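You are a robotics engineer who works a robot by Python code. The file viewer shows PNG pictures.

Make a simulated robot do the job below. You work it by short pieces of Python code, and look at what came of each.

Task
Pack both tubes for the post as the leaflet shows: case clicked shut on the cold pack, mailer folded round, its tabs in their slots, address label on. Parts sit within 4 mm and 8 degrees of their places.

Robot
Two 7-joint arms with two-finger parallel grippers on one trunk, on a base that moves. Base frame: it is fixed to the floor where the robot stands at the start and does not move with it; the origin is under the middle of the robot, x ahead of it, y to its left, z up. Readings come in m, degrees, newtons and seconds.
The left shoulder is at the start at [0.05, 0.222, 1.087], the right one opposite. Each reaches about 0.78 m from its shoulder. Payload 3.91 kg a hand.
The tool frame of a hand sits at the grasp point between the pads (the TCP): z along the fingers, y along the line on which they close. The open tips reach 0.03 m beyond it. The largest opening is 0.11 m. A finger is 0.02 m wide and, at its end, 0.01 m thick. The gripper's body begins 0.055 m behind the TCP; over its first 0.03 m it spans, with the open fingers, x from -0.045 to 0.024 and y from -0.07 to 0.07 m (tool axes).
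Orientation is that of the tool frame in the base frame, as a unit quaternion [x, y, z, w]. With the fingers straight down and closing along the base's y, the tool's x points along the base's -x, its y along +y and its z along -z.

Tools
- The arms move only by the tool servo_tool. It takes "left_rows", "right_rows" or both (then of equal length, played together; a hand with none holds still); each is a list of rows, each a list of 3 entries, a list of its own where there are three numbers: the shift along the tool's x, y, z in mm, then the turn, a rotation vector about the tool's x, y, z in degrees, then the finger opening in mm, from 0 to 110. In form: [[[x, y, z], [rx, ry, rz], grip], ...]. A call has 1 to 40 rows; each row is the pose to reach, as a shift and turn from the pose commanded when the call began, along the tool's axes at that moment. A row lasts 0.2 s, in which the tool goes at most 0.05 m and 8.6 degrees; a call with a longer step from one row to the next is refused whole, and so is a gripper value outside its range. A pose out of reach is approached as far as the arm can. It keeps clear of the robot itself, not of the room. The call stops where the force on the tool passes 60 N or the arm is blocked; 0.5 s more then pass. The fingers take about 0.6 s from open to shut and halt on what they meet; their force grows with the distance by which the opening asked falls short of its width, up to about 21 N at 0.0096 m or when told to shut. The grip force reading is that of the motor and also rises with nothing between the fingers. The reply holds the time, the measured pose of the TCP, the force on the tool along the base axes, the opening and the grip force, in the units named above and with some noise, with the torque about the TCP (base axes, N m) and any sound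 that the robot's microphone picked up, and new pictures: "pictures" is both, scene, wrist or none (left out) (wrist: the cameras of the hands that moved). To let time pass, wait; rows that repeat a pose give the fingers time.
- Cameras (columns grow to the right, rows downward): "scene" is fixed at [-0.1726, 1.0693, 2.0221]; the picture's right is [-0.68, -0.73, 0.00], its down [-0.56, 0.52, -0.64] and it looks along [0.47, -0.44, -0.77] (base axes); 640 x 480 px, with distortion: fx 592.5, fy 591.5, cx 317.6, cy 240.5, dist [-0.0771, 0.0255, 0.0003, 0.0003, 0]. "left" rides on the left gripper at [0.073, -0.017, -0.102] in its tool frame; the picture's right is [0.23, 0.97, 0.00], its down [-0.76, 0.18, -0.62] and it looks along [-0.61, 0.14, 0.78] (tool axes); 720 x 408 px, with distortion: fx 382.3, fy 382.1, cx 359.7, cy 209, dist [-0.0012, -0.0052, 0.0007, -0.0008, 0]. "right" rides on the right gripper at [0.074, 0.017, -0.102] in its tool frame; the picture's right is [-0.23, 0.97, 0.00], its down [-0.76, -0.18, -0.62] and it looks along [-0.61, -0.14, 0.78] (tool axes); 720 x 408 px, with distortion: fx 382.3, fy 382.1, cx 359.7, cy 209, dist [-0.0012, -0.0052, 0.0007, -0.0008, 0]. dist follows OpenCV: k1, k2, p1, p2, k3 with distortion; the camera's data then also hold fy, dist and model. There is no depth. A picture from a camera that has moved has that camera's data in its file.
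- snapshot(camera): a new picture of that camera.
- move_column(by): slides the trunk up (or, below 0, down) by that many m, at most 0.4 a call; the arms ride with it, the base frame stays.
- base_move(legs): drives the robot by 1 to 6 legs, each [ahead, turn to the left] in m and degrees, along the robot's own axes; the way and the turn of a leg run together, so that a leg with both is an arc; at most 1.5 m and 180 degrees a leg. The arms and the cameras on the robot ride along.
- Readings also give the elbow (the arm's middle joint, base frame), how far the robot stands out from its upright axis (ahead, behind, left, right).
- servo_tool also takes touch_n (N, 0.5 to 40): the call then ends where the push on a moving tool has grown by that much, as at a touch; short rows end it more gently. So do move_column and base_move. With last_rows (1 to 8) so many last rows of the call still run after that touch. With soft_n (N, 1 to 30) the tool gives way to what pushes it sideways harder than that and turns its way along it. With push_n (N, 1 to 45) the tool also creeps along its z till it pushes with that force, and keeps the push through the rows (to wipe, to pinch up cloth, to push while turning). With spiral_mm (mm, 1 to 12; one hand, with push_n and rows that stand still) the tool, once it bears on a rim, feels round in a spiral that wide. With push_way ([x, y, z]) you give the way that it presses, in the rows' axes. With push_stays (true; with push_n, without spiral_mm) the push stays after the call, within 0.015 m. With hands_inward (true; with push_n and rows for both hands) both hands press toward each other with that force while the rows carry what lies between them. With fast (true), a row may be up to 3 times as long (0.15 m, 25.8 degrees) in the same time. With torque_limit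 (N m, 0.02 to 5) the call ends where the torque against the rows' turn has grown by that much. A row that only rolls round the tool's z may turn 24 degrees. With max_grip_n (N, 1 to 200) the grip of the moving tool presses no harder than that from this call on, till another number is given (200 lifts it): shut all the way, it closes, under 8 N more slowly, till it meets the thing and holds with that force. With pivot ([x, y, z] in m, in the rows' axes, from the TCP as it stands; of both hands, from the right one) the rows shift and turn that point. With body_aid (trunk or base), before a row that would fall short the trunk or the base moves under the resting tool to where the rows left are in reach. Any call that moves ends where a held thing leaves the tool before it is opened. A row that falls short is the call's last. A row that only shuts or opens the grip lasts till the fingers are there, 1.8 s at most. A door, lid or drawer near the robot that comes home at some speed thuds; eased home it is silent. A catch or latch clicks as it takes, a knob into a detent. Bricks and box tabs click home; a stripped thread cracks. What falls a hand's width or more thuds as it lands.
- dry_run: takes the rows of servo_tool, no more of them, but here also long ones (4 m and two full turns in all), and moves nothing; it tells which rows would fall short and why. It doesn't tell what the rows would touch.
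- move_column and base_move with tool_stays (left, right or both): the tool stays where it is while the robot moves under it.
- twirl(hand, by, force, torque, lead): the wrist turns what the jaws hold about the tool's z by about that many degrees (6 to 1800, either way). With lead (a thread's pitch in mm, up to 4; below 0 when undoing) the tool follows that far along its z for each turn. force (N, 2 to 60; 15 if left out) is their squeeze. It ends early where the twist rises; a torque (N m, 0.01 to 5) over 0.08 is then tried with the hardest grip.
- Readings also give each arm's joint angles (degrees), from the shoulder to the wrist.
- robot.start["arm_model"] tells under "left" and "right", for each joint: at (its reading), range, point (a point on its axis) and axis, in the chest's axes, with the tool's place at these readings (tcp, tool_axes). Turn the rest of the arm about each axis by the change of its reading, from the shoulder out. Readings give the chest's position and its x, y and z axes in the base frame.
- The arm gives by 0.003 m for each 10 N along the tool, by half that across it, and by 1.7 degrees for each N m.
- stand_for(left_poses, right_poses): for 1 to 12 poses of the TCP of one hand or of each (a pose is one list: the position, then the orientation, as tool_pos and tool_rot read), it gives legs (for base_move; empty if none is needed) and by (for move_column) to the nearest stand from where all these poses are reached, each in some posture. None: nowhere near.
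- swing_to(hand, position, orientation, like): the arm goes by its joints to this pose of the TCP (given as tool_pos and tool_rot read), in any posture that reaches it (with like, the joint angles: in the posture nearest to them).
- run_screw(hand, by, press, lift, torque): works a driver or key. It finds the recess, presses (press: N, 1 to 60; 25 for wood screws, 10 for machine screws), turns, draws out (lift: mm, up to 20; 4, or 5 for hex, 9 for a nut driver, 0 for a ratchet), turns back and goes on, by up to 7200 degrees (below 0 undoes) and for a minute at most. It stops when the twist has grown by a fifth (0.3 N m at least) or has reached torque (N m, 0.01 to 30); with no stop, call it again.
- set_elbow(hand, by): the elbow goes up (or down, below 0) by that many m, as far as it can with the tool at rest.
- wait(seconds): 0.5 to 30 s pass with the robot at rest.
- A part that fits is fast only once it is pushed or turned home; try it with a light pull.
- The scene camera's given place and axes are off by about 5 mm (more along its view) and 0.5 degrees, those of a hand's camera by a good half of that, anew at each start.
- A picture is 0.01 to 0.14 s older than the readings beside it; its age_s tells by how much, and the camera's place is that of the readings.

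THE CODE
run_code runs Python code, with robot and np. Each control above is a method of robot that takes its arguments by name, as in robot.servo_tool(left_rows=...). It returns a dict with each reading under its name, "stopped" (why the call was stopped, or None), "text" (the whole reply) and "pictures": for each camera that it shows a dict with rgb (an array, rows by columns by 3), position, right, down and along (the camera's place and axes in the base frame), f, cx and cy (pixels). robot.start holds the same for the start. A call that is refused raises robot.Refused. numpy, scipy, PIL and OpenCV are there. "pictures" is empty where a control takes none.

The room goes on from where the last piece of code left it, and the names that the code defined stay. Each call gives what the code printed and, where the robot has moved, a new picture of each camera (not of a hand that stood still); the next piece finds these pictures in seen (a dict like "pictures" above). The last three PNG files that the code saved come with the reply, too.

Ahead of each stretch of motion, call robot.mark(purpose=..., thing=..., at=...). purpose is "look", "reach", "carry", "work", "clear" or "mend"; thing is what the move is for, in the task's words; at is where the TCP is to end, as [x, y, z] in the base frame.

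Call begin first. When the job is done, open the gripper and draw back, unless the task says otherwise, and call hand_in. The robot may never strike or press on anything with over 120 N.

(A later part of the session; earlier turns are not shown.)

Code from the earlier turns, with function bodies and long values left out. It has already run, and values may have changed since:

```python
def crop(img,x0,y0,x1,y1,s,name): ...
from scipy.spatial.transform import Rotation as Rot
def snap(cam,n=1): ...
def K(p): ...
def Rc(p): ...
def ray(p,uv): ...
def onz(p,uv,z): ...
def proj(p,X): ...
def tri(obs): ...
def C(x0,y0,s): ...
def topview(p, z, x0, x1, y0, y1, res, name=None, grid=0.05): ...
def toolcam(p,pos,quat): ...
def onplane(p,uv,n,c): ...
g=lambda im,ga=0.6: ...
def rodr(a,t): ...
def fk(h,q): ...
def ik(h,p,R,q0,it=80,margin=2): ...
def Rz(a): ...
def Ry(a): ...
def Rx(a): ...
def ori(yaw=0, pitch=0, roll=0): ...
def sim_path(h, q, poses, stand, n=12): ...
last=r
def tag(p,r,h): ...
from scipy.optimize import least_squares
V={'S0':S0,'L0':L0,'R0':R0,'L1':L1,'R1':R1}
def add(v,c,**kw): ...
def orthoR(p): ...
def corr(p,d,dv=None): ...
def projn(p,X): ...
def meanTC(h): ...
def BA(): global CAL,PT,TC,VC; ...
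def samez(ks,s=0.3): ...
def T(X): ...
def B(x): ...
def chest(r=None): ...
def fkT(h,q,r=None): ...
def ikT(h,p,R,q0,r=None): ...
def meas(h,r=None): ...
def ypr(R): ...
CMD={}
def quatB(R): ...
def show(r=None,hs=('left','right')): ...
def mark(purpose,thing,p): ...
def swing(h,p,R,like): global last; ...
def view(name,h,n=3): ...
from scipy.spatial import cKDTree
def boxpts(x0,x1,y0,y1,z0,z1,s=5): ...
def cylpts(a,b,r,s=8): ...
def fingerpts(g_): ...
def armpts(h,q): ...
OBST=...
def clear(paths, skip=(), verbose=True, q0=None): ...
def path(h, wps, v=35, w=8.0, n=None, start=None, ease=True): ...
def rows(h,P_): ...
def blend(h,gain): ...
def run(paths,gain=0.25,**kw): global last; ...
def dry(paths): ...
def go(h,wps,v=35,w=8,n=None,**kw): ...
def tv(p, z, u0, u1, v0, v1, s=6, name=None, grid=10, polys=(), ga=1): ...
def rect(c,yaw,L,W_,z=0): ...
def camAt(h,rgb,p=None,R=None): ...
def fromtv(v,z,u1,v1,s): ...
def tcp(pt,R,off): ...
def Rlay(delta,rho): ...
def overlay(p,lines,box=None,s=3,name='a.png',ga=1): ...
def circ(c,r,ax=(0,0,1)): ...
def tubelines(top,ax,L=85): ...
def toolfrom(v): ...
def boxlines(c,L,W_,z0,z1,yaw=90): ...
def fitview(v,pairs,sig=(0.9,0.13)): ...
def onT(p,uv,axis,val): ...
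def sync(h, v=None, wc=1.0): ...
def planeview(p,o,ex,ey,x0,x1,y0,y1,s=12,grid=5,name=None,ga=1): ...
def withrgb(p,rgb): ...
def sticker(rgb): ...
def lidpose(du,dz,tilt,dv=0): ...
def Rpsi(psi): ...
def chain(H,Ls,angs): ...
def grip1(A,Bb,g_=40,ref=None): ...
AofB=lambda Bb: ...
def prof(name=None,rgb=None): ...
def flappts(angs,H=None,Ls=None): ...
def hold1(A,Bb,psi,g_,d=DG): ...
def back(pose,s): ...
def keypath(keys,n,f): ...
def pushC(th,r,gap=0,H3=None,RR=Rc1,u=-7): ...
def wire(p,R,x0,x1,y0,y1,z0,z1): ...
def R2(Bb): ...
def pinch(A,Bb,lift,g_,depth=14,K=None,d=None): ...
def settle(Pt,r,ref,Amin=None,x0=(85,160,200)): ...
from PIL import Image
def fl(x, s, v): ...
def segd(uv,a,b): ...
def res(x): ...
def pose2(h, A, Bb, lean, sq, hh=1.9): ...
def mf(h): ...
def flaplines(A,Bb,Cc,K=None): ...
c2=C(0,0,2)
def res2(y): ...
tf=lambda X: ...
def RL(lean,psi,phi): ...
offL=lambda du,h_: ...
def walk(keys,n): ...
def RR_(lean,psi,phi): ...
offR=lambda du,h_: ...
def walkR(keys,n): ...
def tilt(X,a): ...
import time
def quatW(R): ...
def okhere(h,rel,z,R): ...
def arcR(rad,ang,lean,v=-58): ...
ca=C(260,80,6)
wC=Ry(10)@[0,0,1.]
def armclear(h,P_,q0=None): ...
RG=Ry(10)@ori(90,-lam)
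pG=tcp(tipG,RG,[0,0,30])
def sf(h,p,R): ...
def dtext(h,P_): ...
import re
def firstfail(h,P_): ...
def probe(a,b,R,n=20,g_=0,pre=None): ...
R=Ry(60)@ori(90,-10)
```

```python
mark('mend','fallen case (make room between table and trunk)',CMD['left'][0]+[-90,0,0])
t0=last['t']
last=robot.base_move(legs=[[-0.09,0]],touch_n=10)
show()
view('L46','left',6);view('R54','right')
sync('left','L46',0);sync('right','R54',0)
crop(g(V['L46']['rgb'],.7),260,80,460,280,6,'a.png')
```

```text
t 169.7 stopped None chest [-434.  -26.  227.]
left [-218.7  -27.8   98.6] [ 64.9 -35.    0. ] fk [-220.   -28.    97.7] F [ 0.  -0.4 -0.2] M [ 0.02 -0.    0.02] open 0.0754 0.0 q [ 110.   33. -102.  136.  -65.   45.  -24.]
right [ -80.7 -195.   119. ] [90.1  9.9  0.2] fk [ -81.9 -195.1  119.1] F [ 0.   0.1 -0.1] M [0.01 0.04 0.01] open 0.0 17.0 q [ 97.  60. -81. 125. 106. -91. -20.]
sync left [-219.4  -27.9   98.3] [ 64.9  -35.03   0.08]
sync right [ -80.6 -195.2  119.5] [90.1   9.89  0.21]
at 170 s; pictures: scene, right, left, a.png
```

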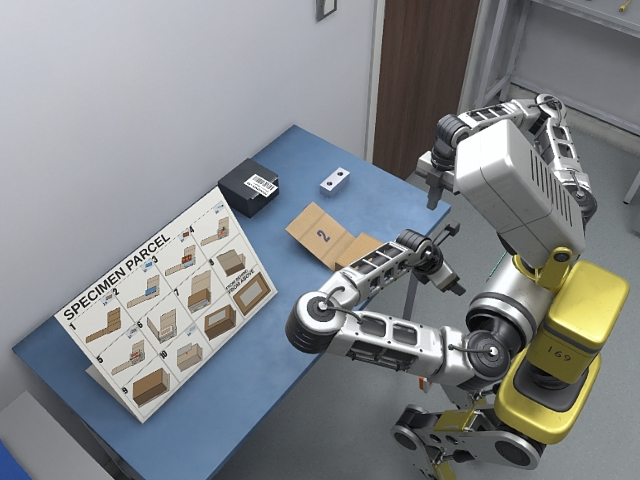

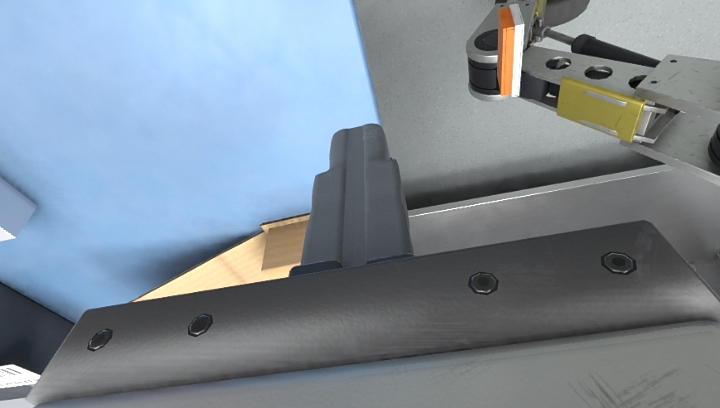

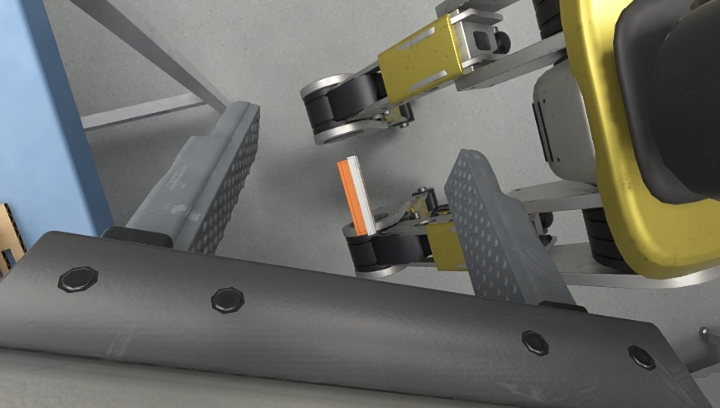

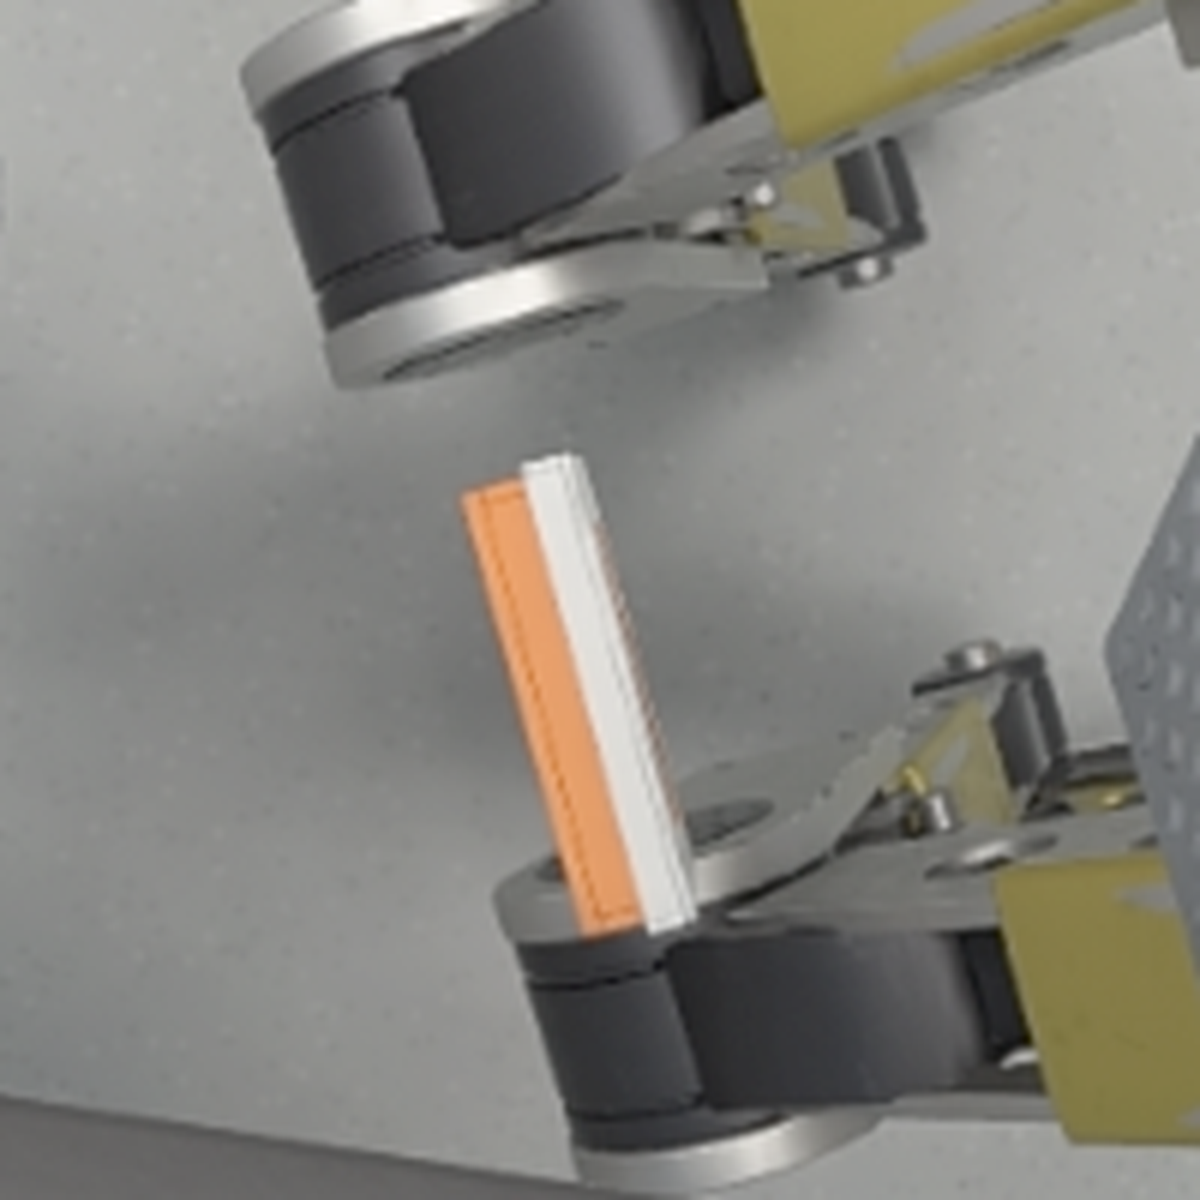

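```python
crop(V['R54']['rgb'],470,0,560,110,10,'b.png')
topC=np.array([-257.5,-2.2,-250.5])      # middle of the upper long side, 1.5 mm toward the lid
OBST['table']=np.vstack([boxpts(-88,-40,-296,700,-30,0,6),boxpts(-60,-30,-280,700,-100,-30,8)])
for fw in (12,18):
    RG=Ry(fw)@ori(180.5);pG=tcp(topC-wC*19,RG,[0,0,30])
    PL=path('left',[((-228,-45,10),Ry(6)@ori(110,-18),90),((-238,-25,-90),Ry(9)@ori(160,-5),110),(pG+wC*42,RG,110)],v=28,w=8.2)
    PL2=path('left',[(pG,RG,110)],v=8,start=PL[-1])
    print(fw,len(PL),len(PL2));dry({'left':PL+PL2})
    if fw==12:armclear('left',PL+PL2[-1:])
```

```text
12 18 7
every row is in reach
0 [-220.  -30.   91.] q [ 111.   31. -104.  137.  -69.   43.  -17.] e 0.0 elbow [-151.  345.  320.] wrist [-179.   66.  250.] [109, 138, 213]
1 [-221.  -35.   78.] q [ 115.   27. -108.  138.  -75.   39.   -2.] e 0.2 elbow [-147.  325.  338.] wrist [-192.   57.  241.] [99, 129, 212]
2 [-223.  -39.   63.] q [ 118.   22. -112.  139.  -83.   37.   14.] e 0.0 elbow [-144.  301.  355.] wrist [-203.   46.  232.] [92, 121, 210]
3 [-224.  -42.   49.] q [ 120.   17. -114.  139.  -89.   36.   29.] e 0.0 elbow [-140.  276.  365.] wrist [-213.   36.  222.] [88, 115, 208]
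4 [-226.  -44.   33.] q [ 120.   12. -115.  138.  -95.   37.   44.] e 0.1 elbow [-135.  252.  367.] wrist [-220.   25.  211.] [85, 111, 203]
5 [-227.  -45.   18.] q [ 119.    8. -117.  138.  -98.   39.   56.] e 0.0 elbow [-130.  231.  363.] wrist [-227.   15.  198.] [81, 106, 196]
6 [-229.  -45.    1.] q [ 117.    4. -118.  136. -101.   42.   66.] e 0.0 elbow [-124.  213.  355.] wrist [-231.    5.  185.] [82, 97, 187]
7 [-230.  -43.  -13.] q [ 115.    1. -118.  135. -101.   44.   75.] e 0.0 elbow [-119.  199.  345.] wrist [-234.   -2.  173.] [84, 92, 178]
8 [-232.  -41.  -25.] q [ 113.   -1. -119.  133. -101.   46.   82.] e 0.0 elbow [-115.  189.  335.] wrist [-234.   -8.  162.] [85, 90, 168]
9 [-233.  -38.  -39.] q [ 111.   -2. -121.  132. -100.   47.   89.] e 0.0 elbow [-112.  182.  324.] wrist [-234.  -13.  150.] [90, 74, 157]
10 [-234.  -34.  -53.] q [ 109.   -3. -122.  130. -100.   48.   95.] e 0.0 elbow [-108.  176.  312.] wrist [-232.  -17.  136.] [96, 58, 144]
11 [-236.  -29.  -70.] q [ 106.   -4. -124.  128.  -99.   49.  101.] e 0.0 elbow [-104.  172.  297.] wrist [-228.  -19.  119.] [103, 43, 129]
12 [-238.  -24.  -93.] q [ 102.   -5. -127.  125. -100.   48.  107.] e 0.0 elbow [-100.  170.  276.] wrist [-223.  -19.   96.] [112, 37, 109]
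13 [-241.  -19. -120.] q [  97.   -5. -131.  122. -101.   47.  111.] e 0.0 elbow [-97. 170. 253.] wrist [-218.  -17.   69.] [125, 34, 90]
14 [-243.  -13. -147.] q [  93.   -5. -134.  119. -102.   46.  114.] e 0.0 elbow [-96. 171. 229.] wrist [-214.  -13.   41.] [141, 35, 76]
15 [-245.   -7. -174.] q [  89.   -4. -137.  115. -103.   44.  116.] e 0.0 elbow [-97. 174. 206.] wrist [-211.   -8.   13.] [160, 49, 67]
16 [-247.   -4. -192.] q [  86.   -4. -138.  112. -104.   43.  116.] e 0.0 elbow [-98. 176. 191.] wrist [-209.   -4.   -6.] [168, 64, 63]
17 [-247.   -2. -199.] q [  85.   -4. -139.  111. -104.   42.  116.] e 0.1 elbow [-99. 178. 185.] wrist [-208.   -2.  -13.] [170, 64, 59]
18 [-255.   -2. -240.] q [  78.   -6. -143.  105. -108.   40.  117.] e 0.1 elbow [-106.  169.  152.] wrist [-215.   -2.  -54.] [191, 79, 47]
18 18 7
every row is in reach
at 170 s; pictures: scene, b.png
```

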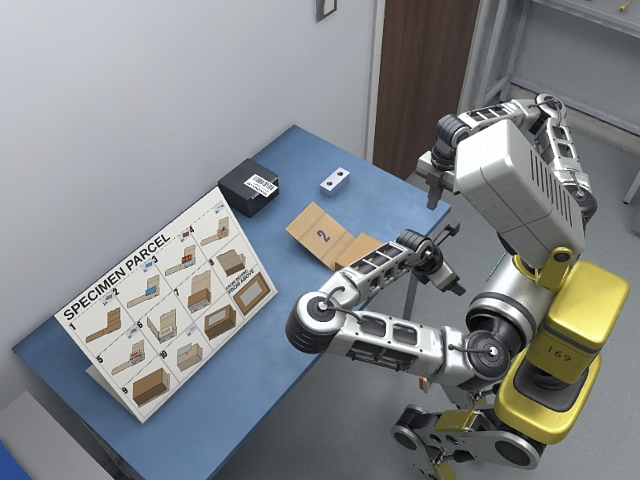

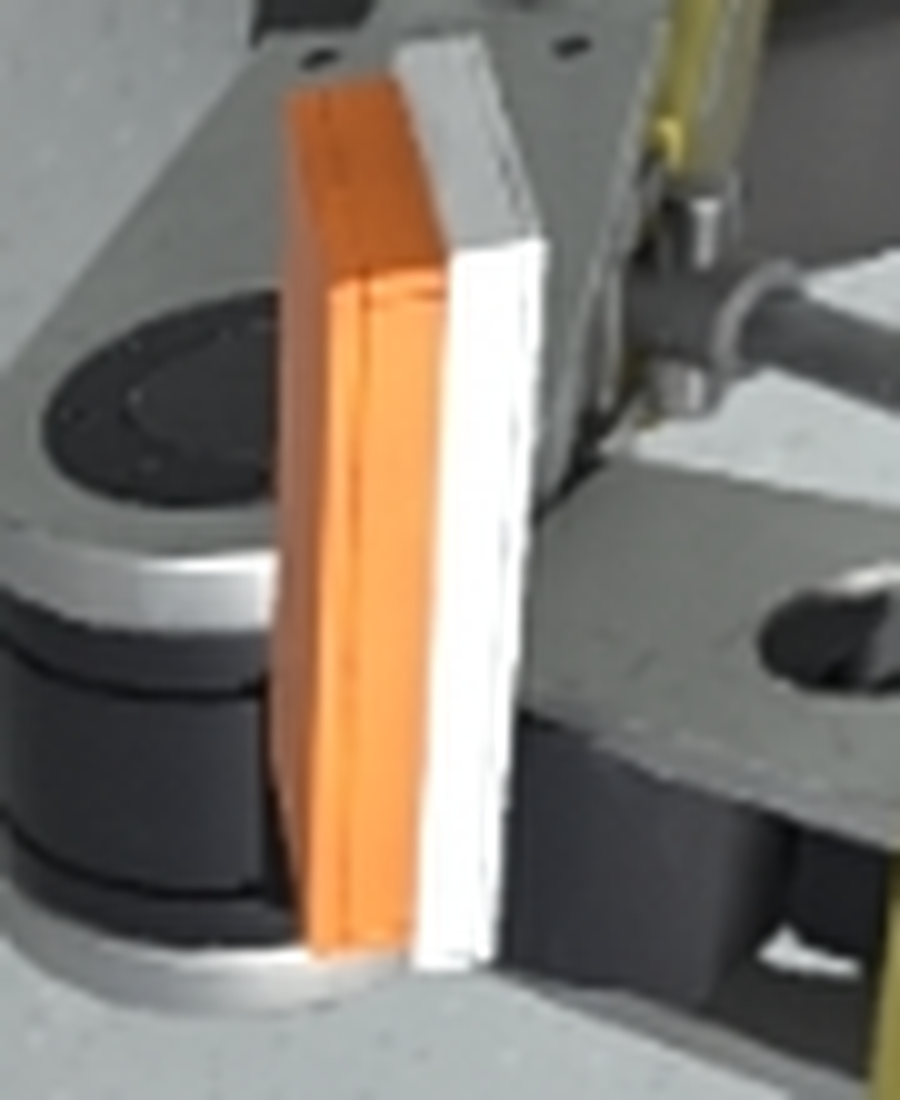

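```python
cb=C(470,0,10)
for a,b in ((ca(582,939),cb(311,956)),(ca(695,917),cb(491,967)),(ca(461,496),cb(330,280)),(ca(572,453),cb(545,239))):
    X,e=tri([(VC['L46'],a),(VC['R54'],b)]);print(T(X).round(1),e)
RG=Ry(13)@ori(180.5);pG=tcp(topC-wC*19,RG,[0,0,30])
PL=path('left',[((-228,-45,10),Ry(6)@ori(110,-18),90),((-238,-25,-90),Ry(9)@ori(160,-5),110),(pG+wC*34,RG,110)],v=28,w=8.2)
clear({'left':PL},skip=('table',))
mark('mend','fallen case',pG)
run({'left':PL},gain=0);print(T(last['left_elbow']))
view('L47','left',4)
Image.fromarray(g(V['L47']['rgb'],.8)).resize((1440,816),Image.LANCZOS).save('a.png')
```

```text
[-244.1   46.5 -255.8] [0.2, 0.2]
[-266.5   47.  -245.7] [1.1, 1.1]
[-242.5  -49.9 -256.6] [0.6, 0.6]
[-265.9  -52.5 -249.4] [1.0, 1.0]
{'l -ikerr': (-0.2, 3)} {'left': [83.0, -4.0, -139.0, 110.0, -103.0, 42.0, 114.0]}
left meas-cmd [-1.8 -1.7 -0.4] [-0.04  0.12 -0.09]
t 173.7 stopped None chest [-434.  -26.  228.]
left [-249.9   -3.9 -206.9] [-179.6   13.1   -0.1] fk [-249.8   -4.  -208.3] F [ 0.3  0.5 -0.3] M [-0.02  0.05 -0.02] open 0.1074 0.1 q [  75.    3. -132.  109. -108.   52.  110.]
left joints allow a turn about the tool's z of : [10.0, -10.0]
[-108.858  213.732  138.9  ]
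at 174 s; pictures: scene, left, a.png
```

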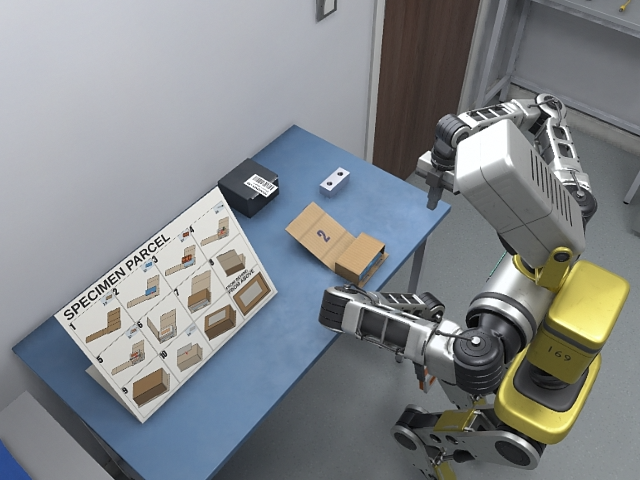

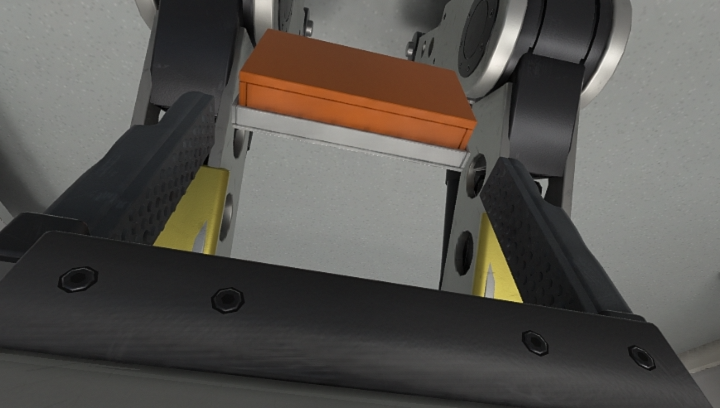

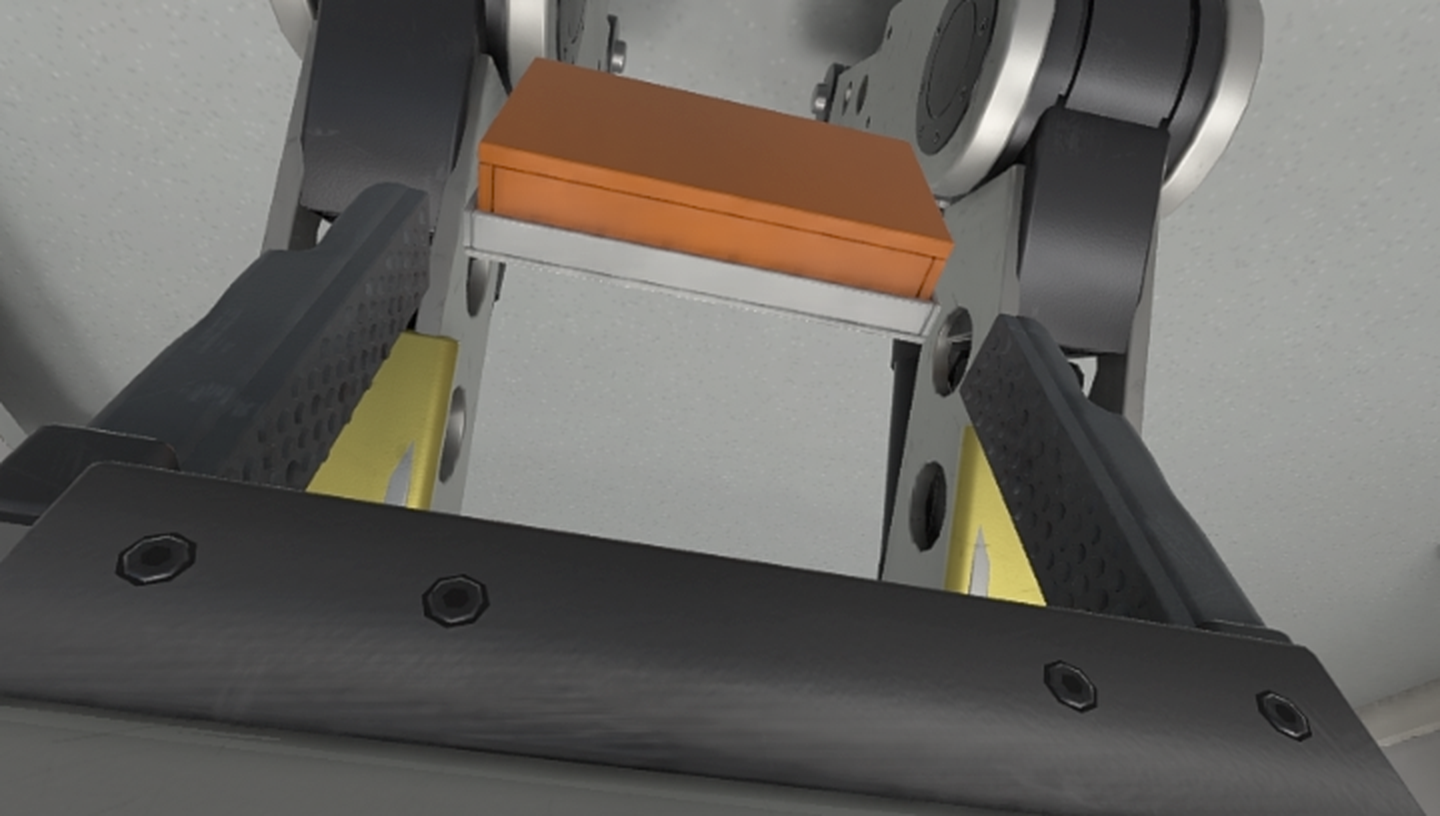

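```python
crop(g(V['L47']['rgb'],.8),220,15,490,185,5.5,'a.png')
# case frame: x across (far side +), y along (left +), z up from the tray's bottom
def fitcase(obs,R0,t0,free=True):
    def f(y):
        R=Rot.from_rotvec(np.radians(y[3:6])).as_matrix()@R0;o=[]
        for cam,(kind,sx,sy),uv in obs:
            X={'t':(27*sx,48*sy,0),'l':(y[6]*sx,y[7]*sy,y[8]),'L':(y[6]*sx,y[7]*sy,y[9])}[kind]
            o.append(projn(cam,B(R@np.array(X)+y[:3])[None])[0]-uv)
        return np.r_[np.ravel(o)/.5,(y[6:]-[29.3,50.3,14.3,24.2])/[.4,.4,.7,.7]]
    s=least_squares(f,np.r_[t0,0,0,0,29.3,50.3,14.3,24.2]);print(s.x.round(2),(f(s.x)[:-4]*.5).round(1))
    return s.x[:3],Rot.from_rotvec(np.radians(s.x[3:6])).as_matrix()@R0
cam=VC['L47']
obs=[(cam,('t',1,1),c2(479,143)),(cam,('t',1,-1),c2(954,242)),(cam,('t',-1,1),c2(535,58)),(cam,('t',-1,-1),c2(909,142)),(cam,('l',1,1),c2(467,207)),(cam,('l',1,-1),c2(939,304)),(cam,('L',1,1),c2(466,255)),(cam,('L',1,-1),c2(923,343))]
tC,RC=fitcase(obs,Ry(-80),[-250,-2,-280])
p,R=toolfrom('L47');print('tool',p.round(1),ypr(R).round(2))
print('case axes',RC.round(3),'lid top edge mid',tC+RC@[29.3,0,24.2])
print('in tool frame',R.T@(tC+RC@[29.3,0,24.2]-p),(R.T@RC).round(3))
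```

```text
[-249.42   -0.98 -280.78    0.15    0.68    1.17   29.04   50.04   13.27   23.83] [ 0.3 -0.4  0.1  0.2  0.3 -0.2 -0.   0.2 -0.6  0.8  0.6 -0.4  0.   0.  -0.7 -0.3]
tool [-249.1   -3.  -207.2] [-179.69   13.08   -0.17]
case axes [[ 0.185 -0.02  -0.982]
 [ 0.001  1.    -0.021]
 [ 0.983  0.003  0.185]] lid top edge mid [-267.767   -1.445 -247.501]
in tool frame [-9.069 -1.546 43.45 ] [[-0.042 -0.015 -0.999]
 [-0.003 -1.     0.015]
 [-0.999  0.004  0.042]]
at 174 s; pictures: a.png
```

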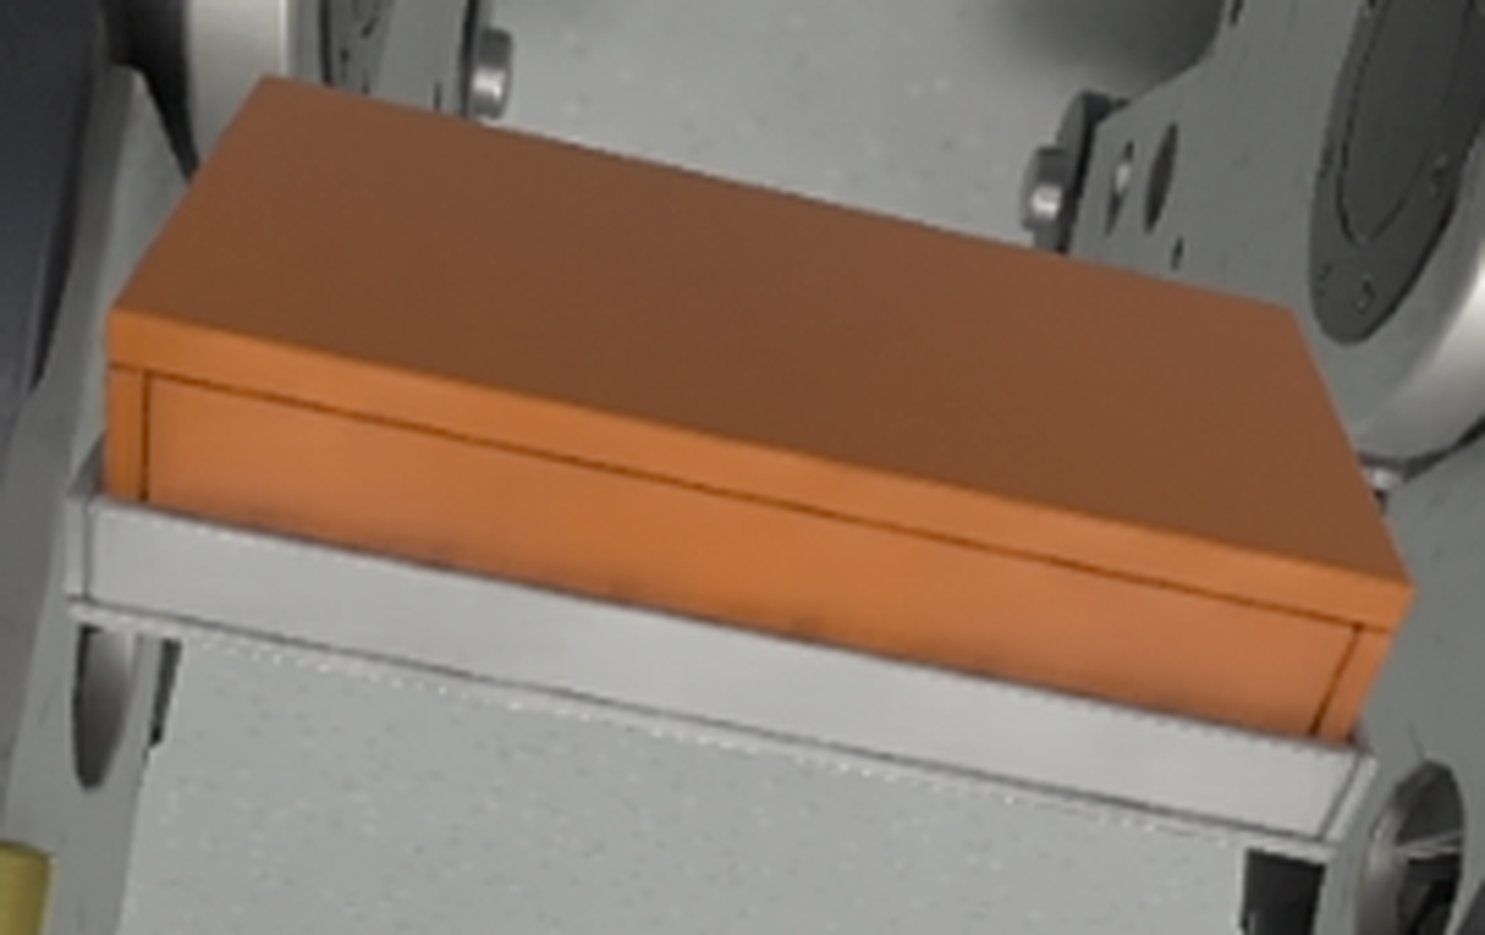

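```python
CMD['left']=[p,R,110]
RG=Rz(0.9)@R;pG=tcp(tC+RC@[9,0,13.5],RG,[0,0,30]);print(pG)
PL=path('left',[(pG+RC[:,0]*25,RG,110),(pG,RG,110)],n=6)
dry({'left':PL})
run({'left':PL},gain=0,touch_n=3)
view('L48','left',3)
def caselines(t,R):return [np.array(l)@R.T+t for l in boxlines((0,0),96,54,0,13.3)+boxlines((0,0),100,58,13.3,23.8)]
overlay(VC['L48'],caselines(tC,RC),(100,0,620,300),2.8,'a.png',.8)
```

```text
[-254.226   -1.189 -240.21 ]
every row is in reach
left meas-cmd [ 1.  -0.5  0.4] [-0.01  0.05 -0.08]
t 175.7 stopped None chest [-433.  -26.  227.]
left [-253.3   -1.7 -239.8] [-178.9   13.1   -0.2] fk [-253.1   -0.9 -239.7] F [0.8 0.7 0.2] M [ 0.01 -0.01 -0.01] open 0.1074 0.1 q [  66.    7. -128.  104. -114.   56.  107.]
left joints allow a turn about the tool's z of : [0.0, -10.0]
at 176 s; pictures: scene, left, a.png
```

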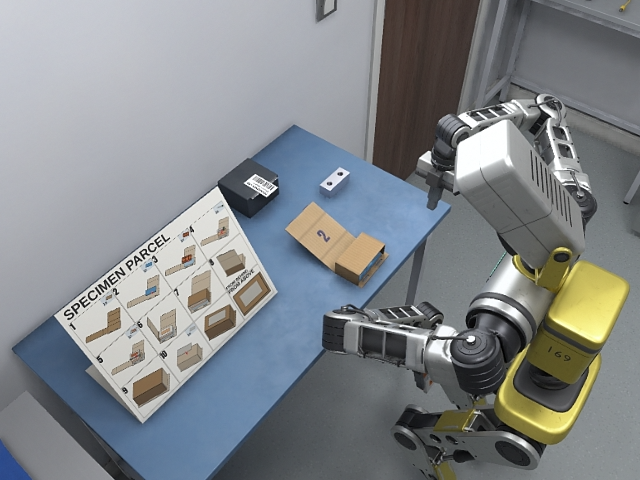

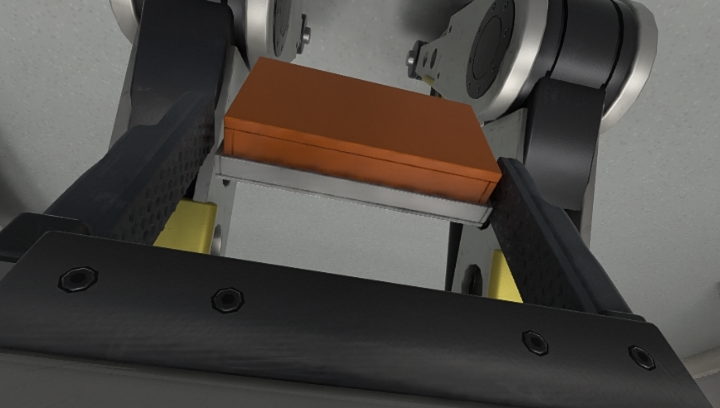

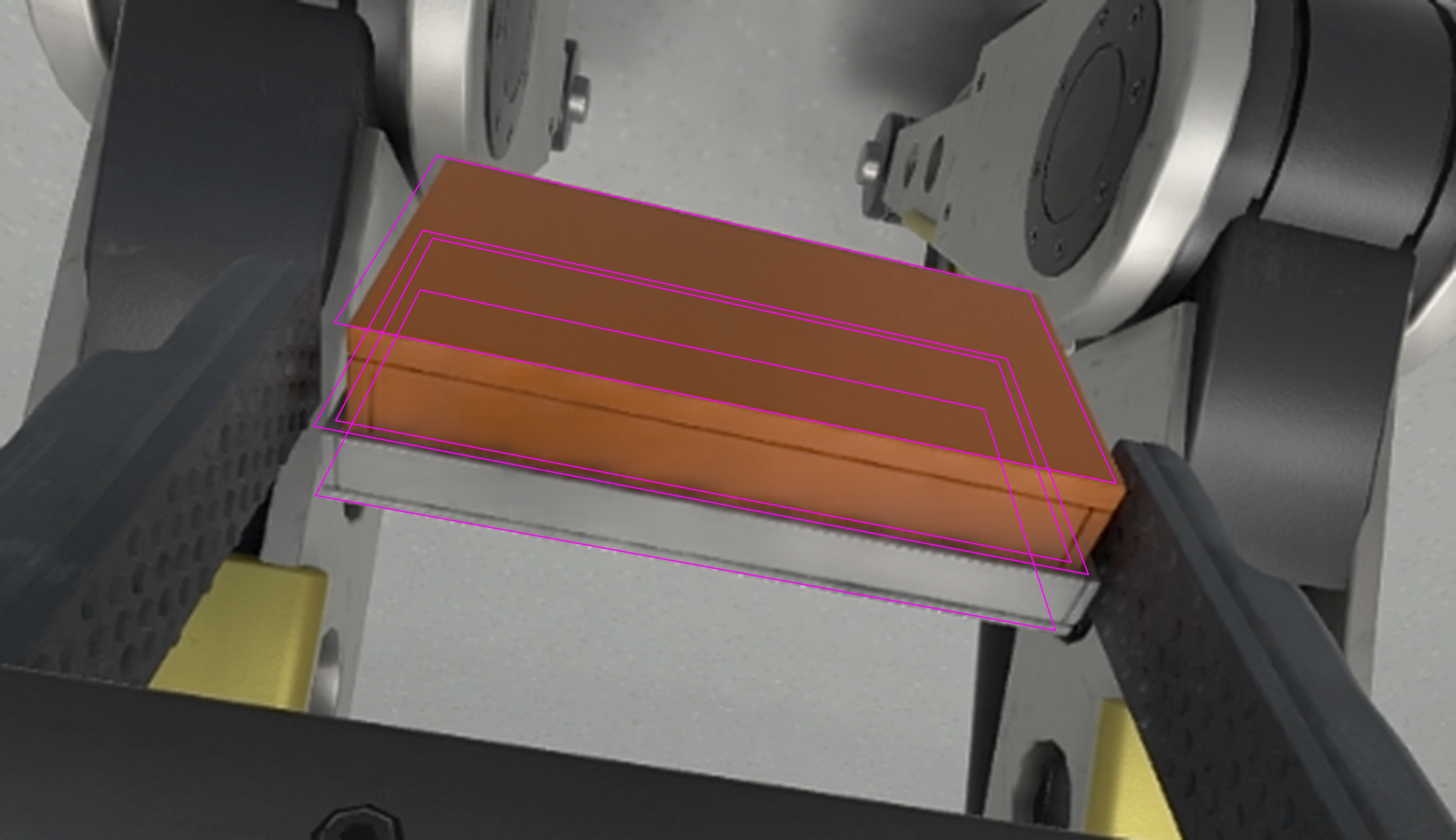

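```python
run({'left':[(pG,RG,88)]},gain=0)
mark('carry','case',[20,-35,125])
run({'left':path('left',[(pG+[10,-2,45],RG,88)],n=3)},gain=0)
view('L49','left',3)
crop(g(V['L49']['rgb'],.8),180,30,540,260,4,'a.png')
RHo=Rx(20)@Rz(90);tHo=np.array([20,-75,105.])     # case pose at the hand-over
RcL=RC.T@RG;pcL=RC.T@(pG-tC)                      # left tool in the case frame
RLh=RHo@RcL;pLh=tHo+RHo@pcL;print(pLh,ypr(RLh),-RLh[:,2])
RcR=ori(0,35);pcR=tcp([-16,0,14],RcR,[-10,0,30]);print(RcR@[-10,0,30])
RRh=RHo@RcR;pRh=tHo+RHo@pcR;print(pRh,ypr(RRh))
PL=path('left',[((-232,-20,-80),Ry(10)@ori(181),88),((-215,-30,60),Ry(8)@Rx(-8)@ori(190),88),((-120,-40,125),Rx(-38)@ori(230),88),(pLh,RLh,88)],v=32,w=8)
PR=path('right',[(pRh-RRh[:,2]*42,RRh,110)],n=10);PR=[tuple(CMD['right'])]*(len(PL)-10)+PR
OBST['stack']=boxpts(-41.5,27,-60,60,3,44.8,3);OBST['flap']=(boxpts(0,163,-58,58,-1.5,1.5,4)@Ry(-20).T)+[29.5,0,1.8]
print(len(PL));clear({'left':PL,'right':PR});dry({'left':PL,'right':PR})
```

```text
left meas-cmd [ 0.8 -0.7  0.4] [0.03 0.04 0.26]
t 176.2 stopped None chest [-433.  -26.  227.]
left [-253.4   -1.9 -239.8] [-178.5   13.1   -0.2] fk [-253.2   -1.8 -239.1] F [0.5 0.8 0.9] M [-0.02 -0.03 -0.02] open 0.1001 21.0 q [  66.    7. -128.  105. -114.   56.  108.]
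left_mean force : [0.0, -0.21, -0.03]
right_mean force : [0.18, 0.36, 0.05]
left joints allow a turn about the tool's z of : [0.0, -10.0]
left meas-cmd [1.4 0.8 3.2] [0.03 0.04 0.26]
t 177.3 stopped None chest [-433.  -26.  227.]
left [-242.9   -2.4 -192. ] [-178.5   13.1   -0.2] fk [-241.3   -1.  -193.2] F [-0.1 -1.  -0.5] M [ 0.    0.02 -0.01] open 0.1001 20.9 q [  72.    9. -124.  111. -109.   60.  108.]
left joints allow a turn about the tool's z of : [20.0, -20.0]
[ 20.002 -42.564 129.833] [-90.004  72.404   0.   ] [0.    0.953 0.302]
[ 25.399   0.    -18.839]
[  20.    -125.134  121.699] [90. 55.  0.]
23
{'l -ikerr': (-0.1, 22), 'l body/stack': (24.4, 22), 'l body/table': (27.9, 2), 'r -ikerr': (-0.1, 22)} {'left': [70.0, 35.0, -70.0, 97.0, -54.0, 44.0, 126.0], 'right': [80.0, 61.0, -71.0, 102.0, 129.0, -64.0, -54.0]}
every row is in reach
at 177 s; pictures: scene, left, a.png
```

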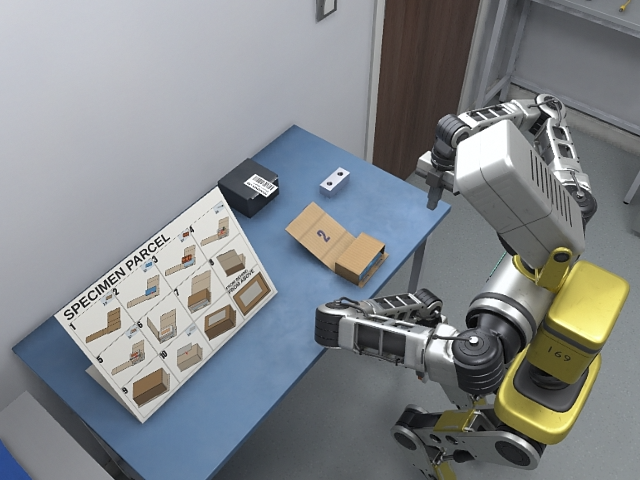

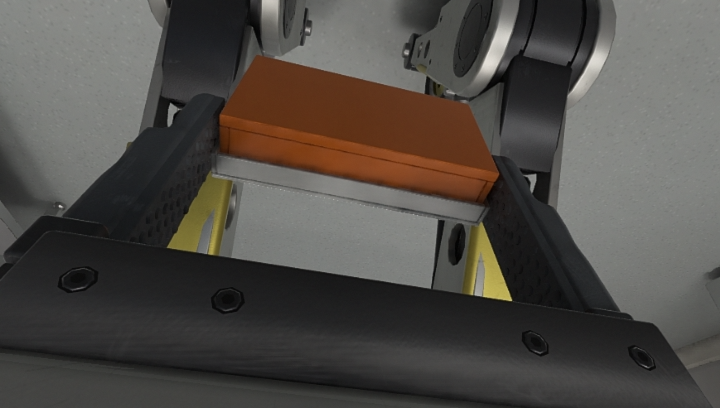

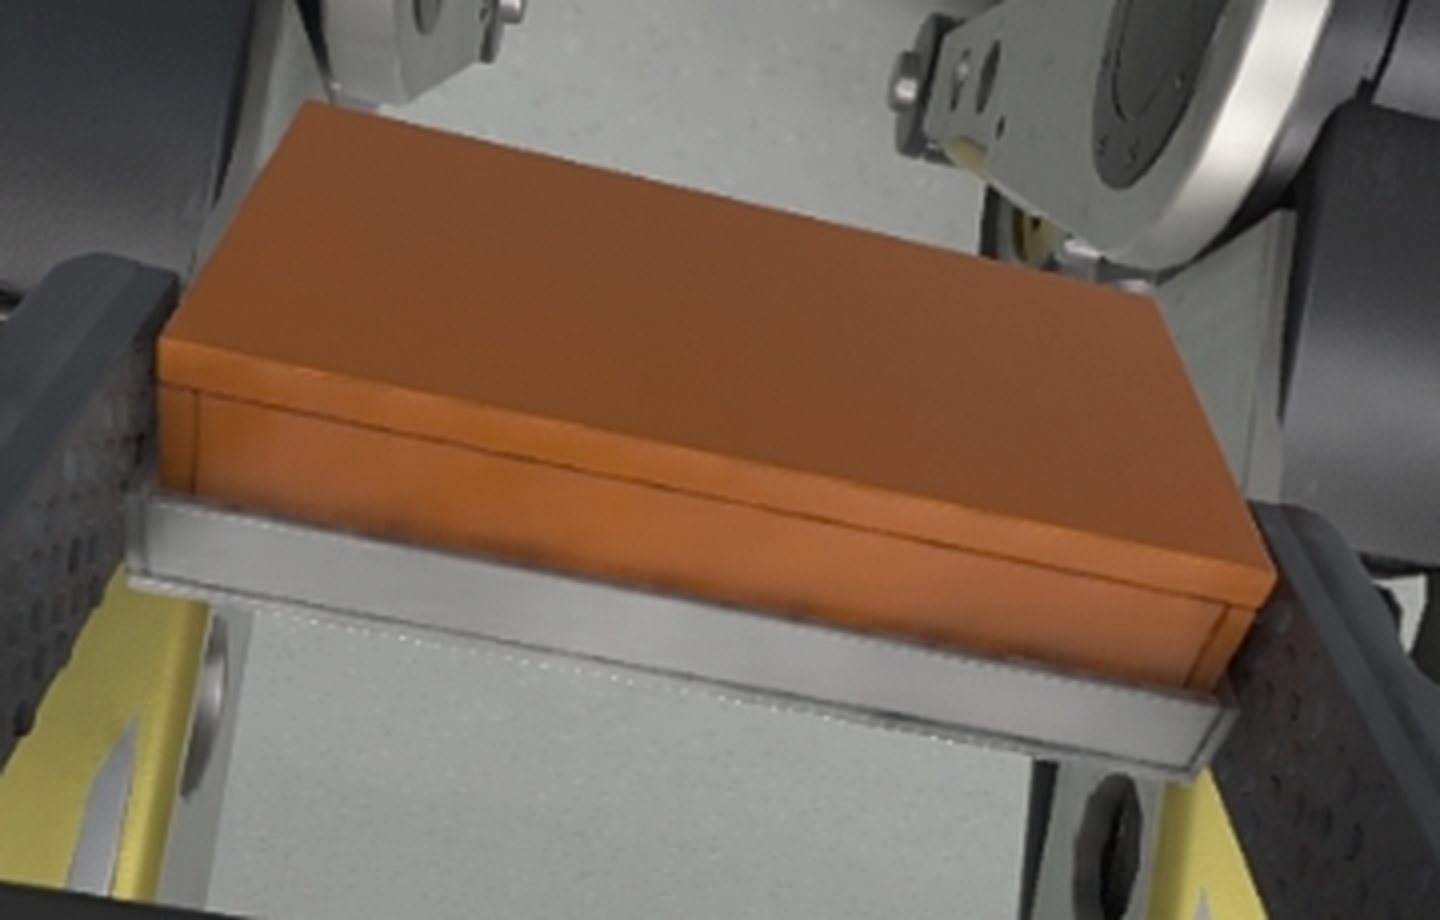

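```python
tHo=np.array([-5,-8,62.])
def Lfrom(t,R):return (np.array(t,float)+R@pcL,R@RcL,88)
pLh,RLh,_=Lfrom(tHo,RHo);RRh=RHo@RcR;pRh=tHo+RHo@pcR
PL=path('left',[((-232,-20,-80),Ry(10)@ori(181),88),((-215,-30,60),Ry(8)@Rx(-3)@ori(190),88),((-130,-25,138),Rx(-10)@ori(232),88),Lfrom((-12,0,88),Rx(72)@Rz(88)),Lfrom((-5,-5,73),Rx(45)@Rz(90)),(pLh,RLh,88)],v=32,w=8)
PR=path('right',[(pRh-RRh[:,2]*36,RRh,110)],n=10);PR=[tuple(CMD['right'])]*(len(PL)-10)+PR
print(len(PL));clear({'left':PL,'right':PR});dry({'left':PL,'right':PR})
cp_=boxpts(-29,29,-50,50,0,24,4);trs=cKDTree(np.vstack([OBST['stack'],OBST['table']]))
print([round(trs.query(((cp_-pcL)@RcL)@R.T+p)[0].min()) for p,R,_ in PL])
```

```text
27
{'l -ikerr': (-0.1, 22), 'l fing/stack': (24.6, 26), 'l body/stack': (43.2, 26), 'l body/table': (21.4, 26), 'r -ikerr': (-0.1, 26), 'r fing/stack': (35.6, 26)} {'left': [63.0, 47.0, -71.0, 103.0, -46.0, 45.0, 113.0], 'right': [74.0, 55.0, -74.0, 110.0, 118.0, -52.0, -45.0]}
every row is in reach
[194, 179, 167, 150, 135, 126, 121, 117, 107, 90, 79, 73, 71, 53, 35, 27, 23, 19, 16, 11, 9, 8, 7, 7, 7, 7, 7]
at 177 s; pictures: scene
```

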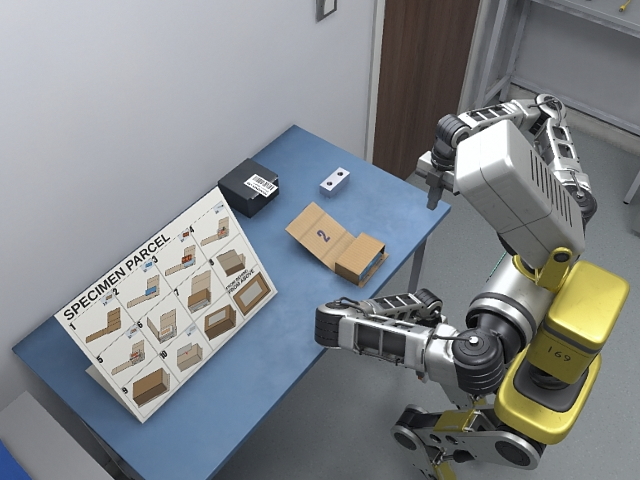

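```python
sync('left','L49',0.5)
tHo=np.array([-5,-8,65.])
pLh,RLh,_=Lfrom(tHo,RHo);RRh=RHo@RcR;pRh=tHo+RHo@pcR
PL=path('left',[((-232,-20,-80),Ry(10)@ori(181),88),((-215,-30,60),Ry(8)@Rx(-3)@ori(190),88),((-130,-25,140),Rx(-10)@ori(232),88),Lfrom((-12,0,91),Rx(72)@Rz(88)),Lfrom((-5,-5,77),Rx(45)@Rz(90)),(pLh,RLh,88)],v=32,w=8)
PR=path('right',[((-45,-150,112),ori(90,32),110),(pRh-RRh[:,2]*32,RRh,110)],n=10);PR=[tuple(CMD['right'])]*(len(PL)-10)+PR
mark('carry','case',pLh)
run({'left':PL,'right':PR},gain=0)
view('L50','left');view('R55','right')
Image.fromarray(V['R55']['rgb']).resize((1440,816),Image.LANCZOS).save('a.png')
Image.fromarray(g(V['L50']['rgb'],.8)).resize((1440,816),Image.LANCZOS).save('b.png')
```

```text
sync left [-242.4   -2.  -192.9] [-178.58   13.03   -0.17]
left meas-cmd [ 0.6  0.8 -1. ] [-0.05 -0.05  0.34]
right meas-cmd [-1.2 -0.5  1.9] [ 0.23 -0.15  0.09]
t 183.2 stopped None chest [-432.  -26.  228.]
left [-4.4 25.2 88.8] [-89.8  72.5   0.2] fk [-4.4 23.6 88.5] F [ 0.1 -0.3 -0.2] M [ 0.05 -0.04  0.04] open 0.1001 21.0 q [ 63.  47. -71. 103. -47.  44. 114.]
right [ -6.2 -84.9 102. ] [90.3 55.2 -0.3] fk [ -4.9 -84.5 101.7] F [ 0.5 -0.6  0.9] M [0.   0.03 0.  ] open 0.1096 0.1 q [ 75.  54. -74. 110. 118. -52. -45.]
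left joints allow a turn about the tool's z of : [300.0, -120.0]
right joints allow a turn about the tool's z of : [250.0, -130.0]
at 183 s; pictures: scene, right, left, a.png, b.png
```

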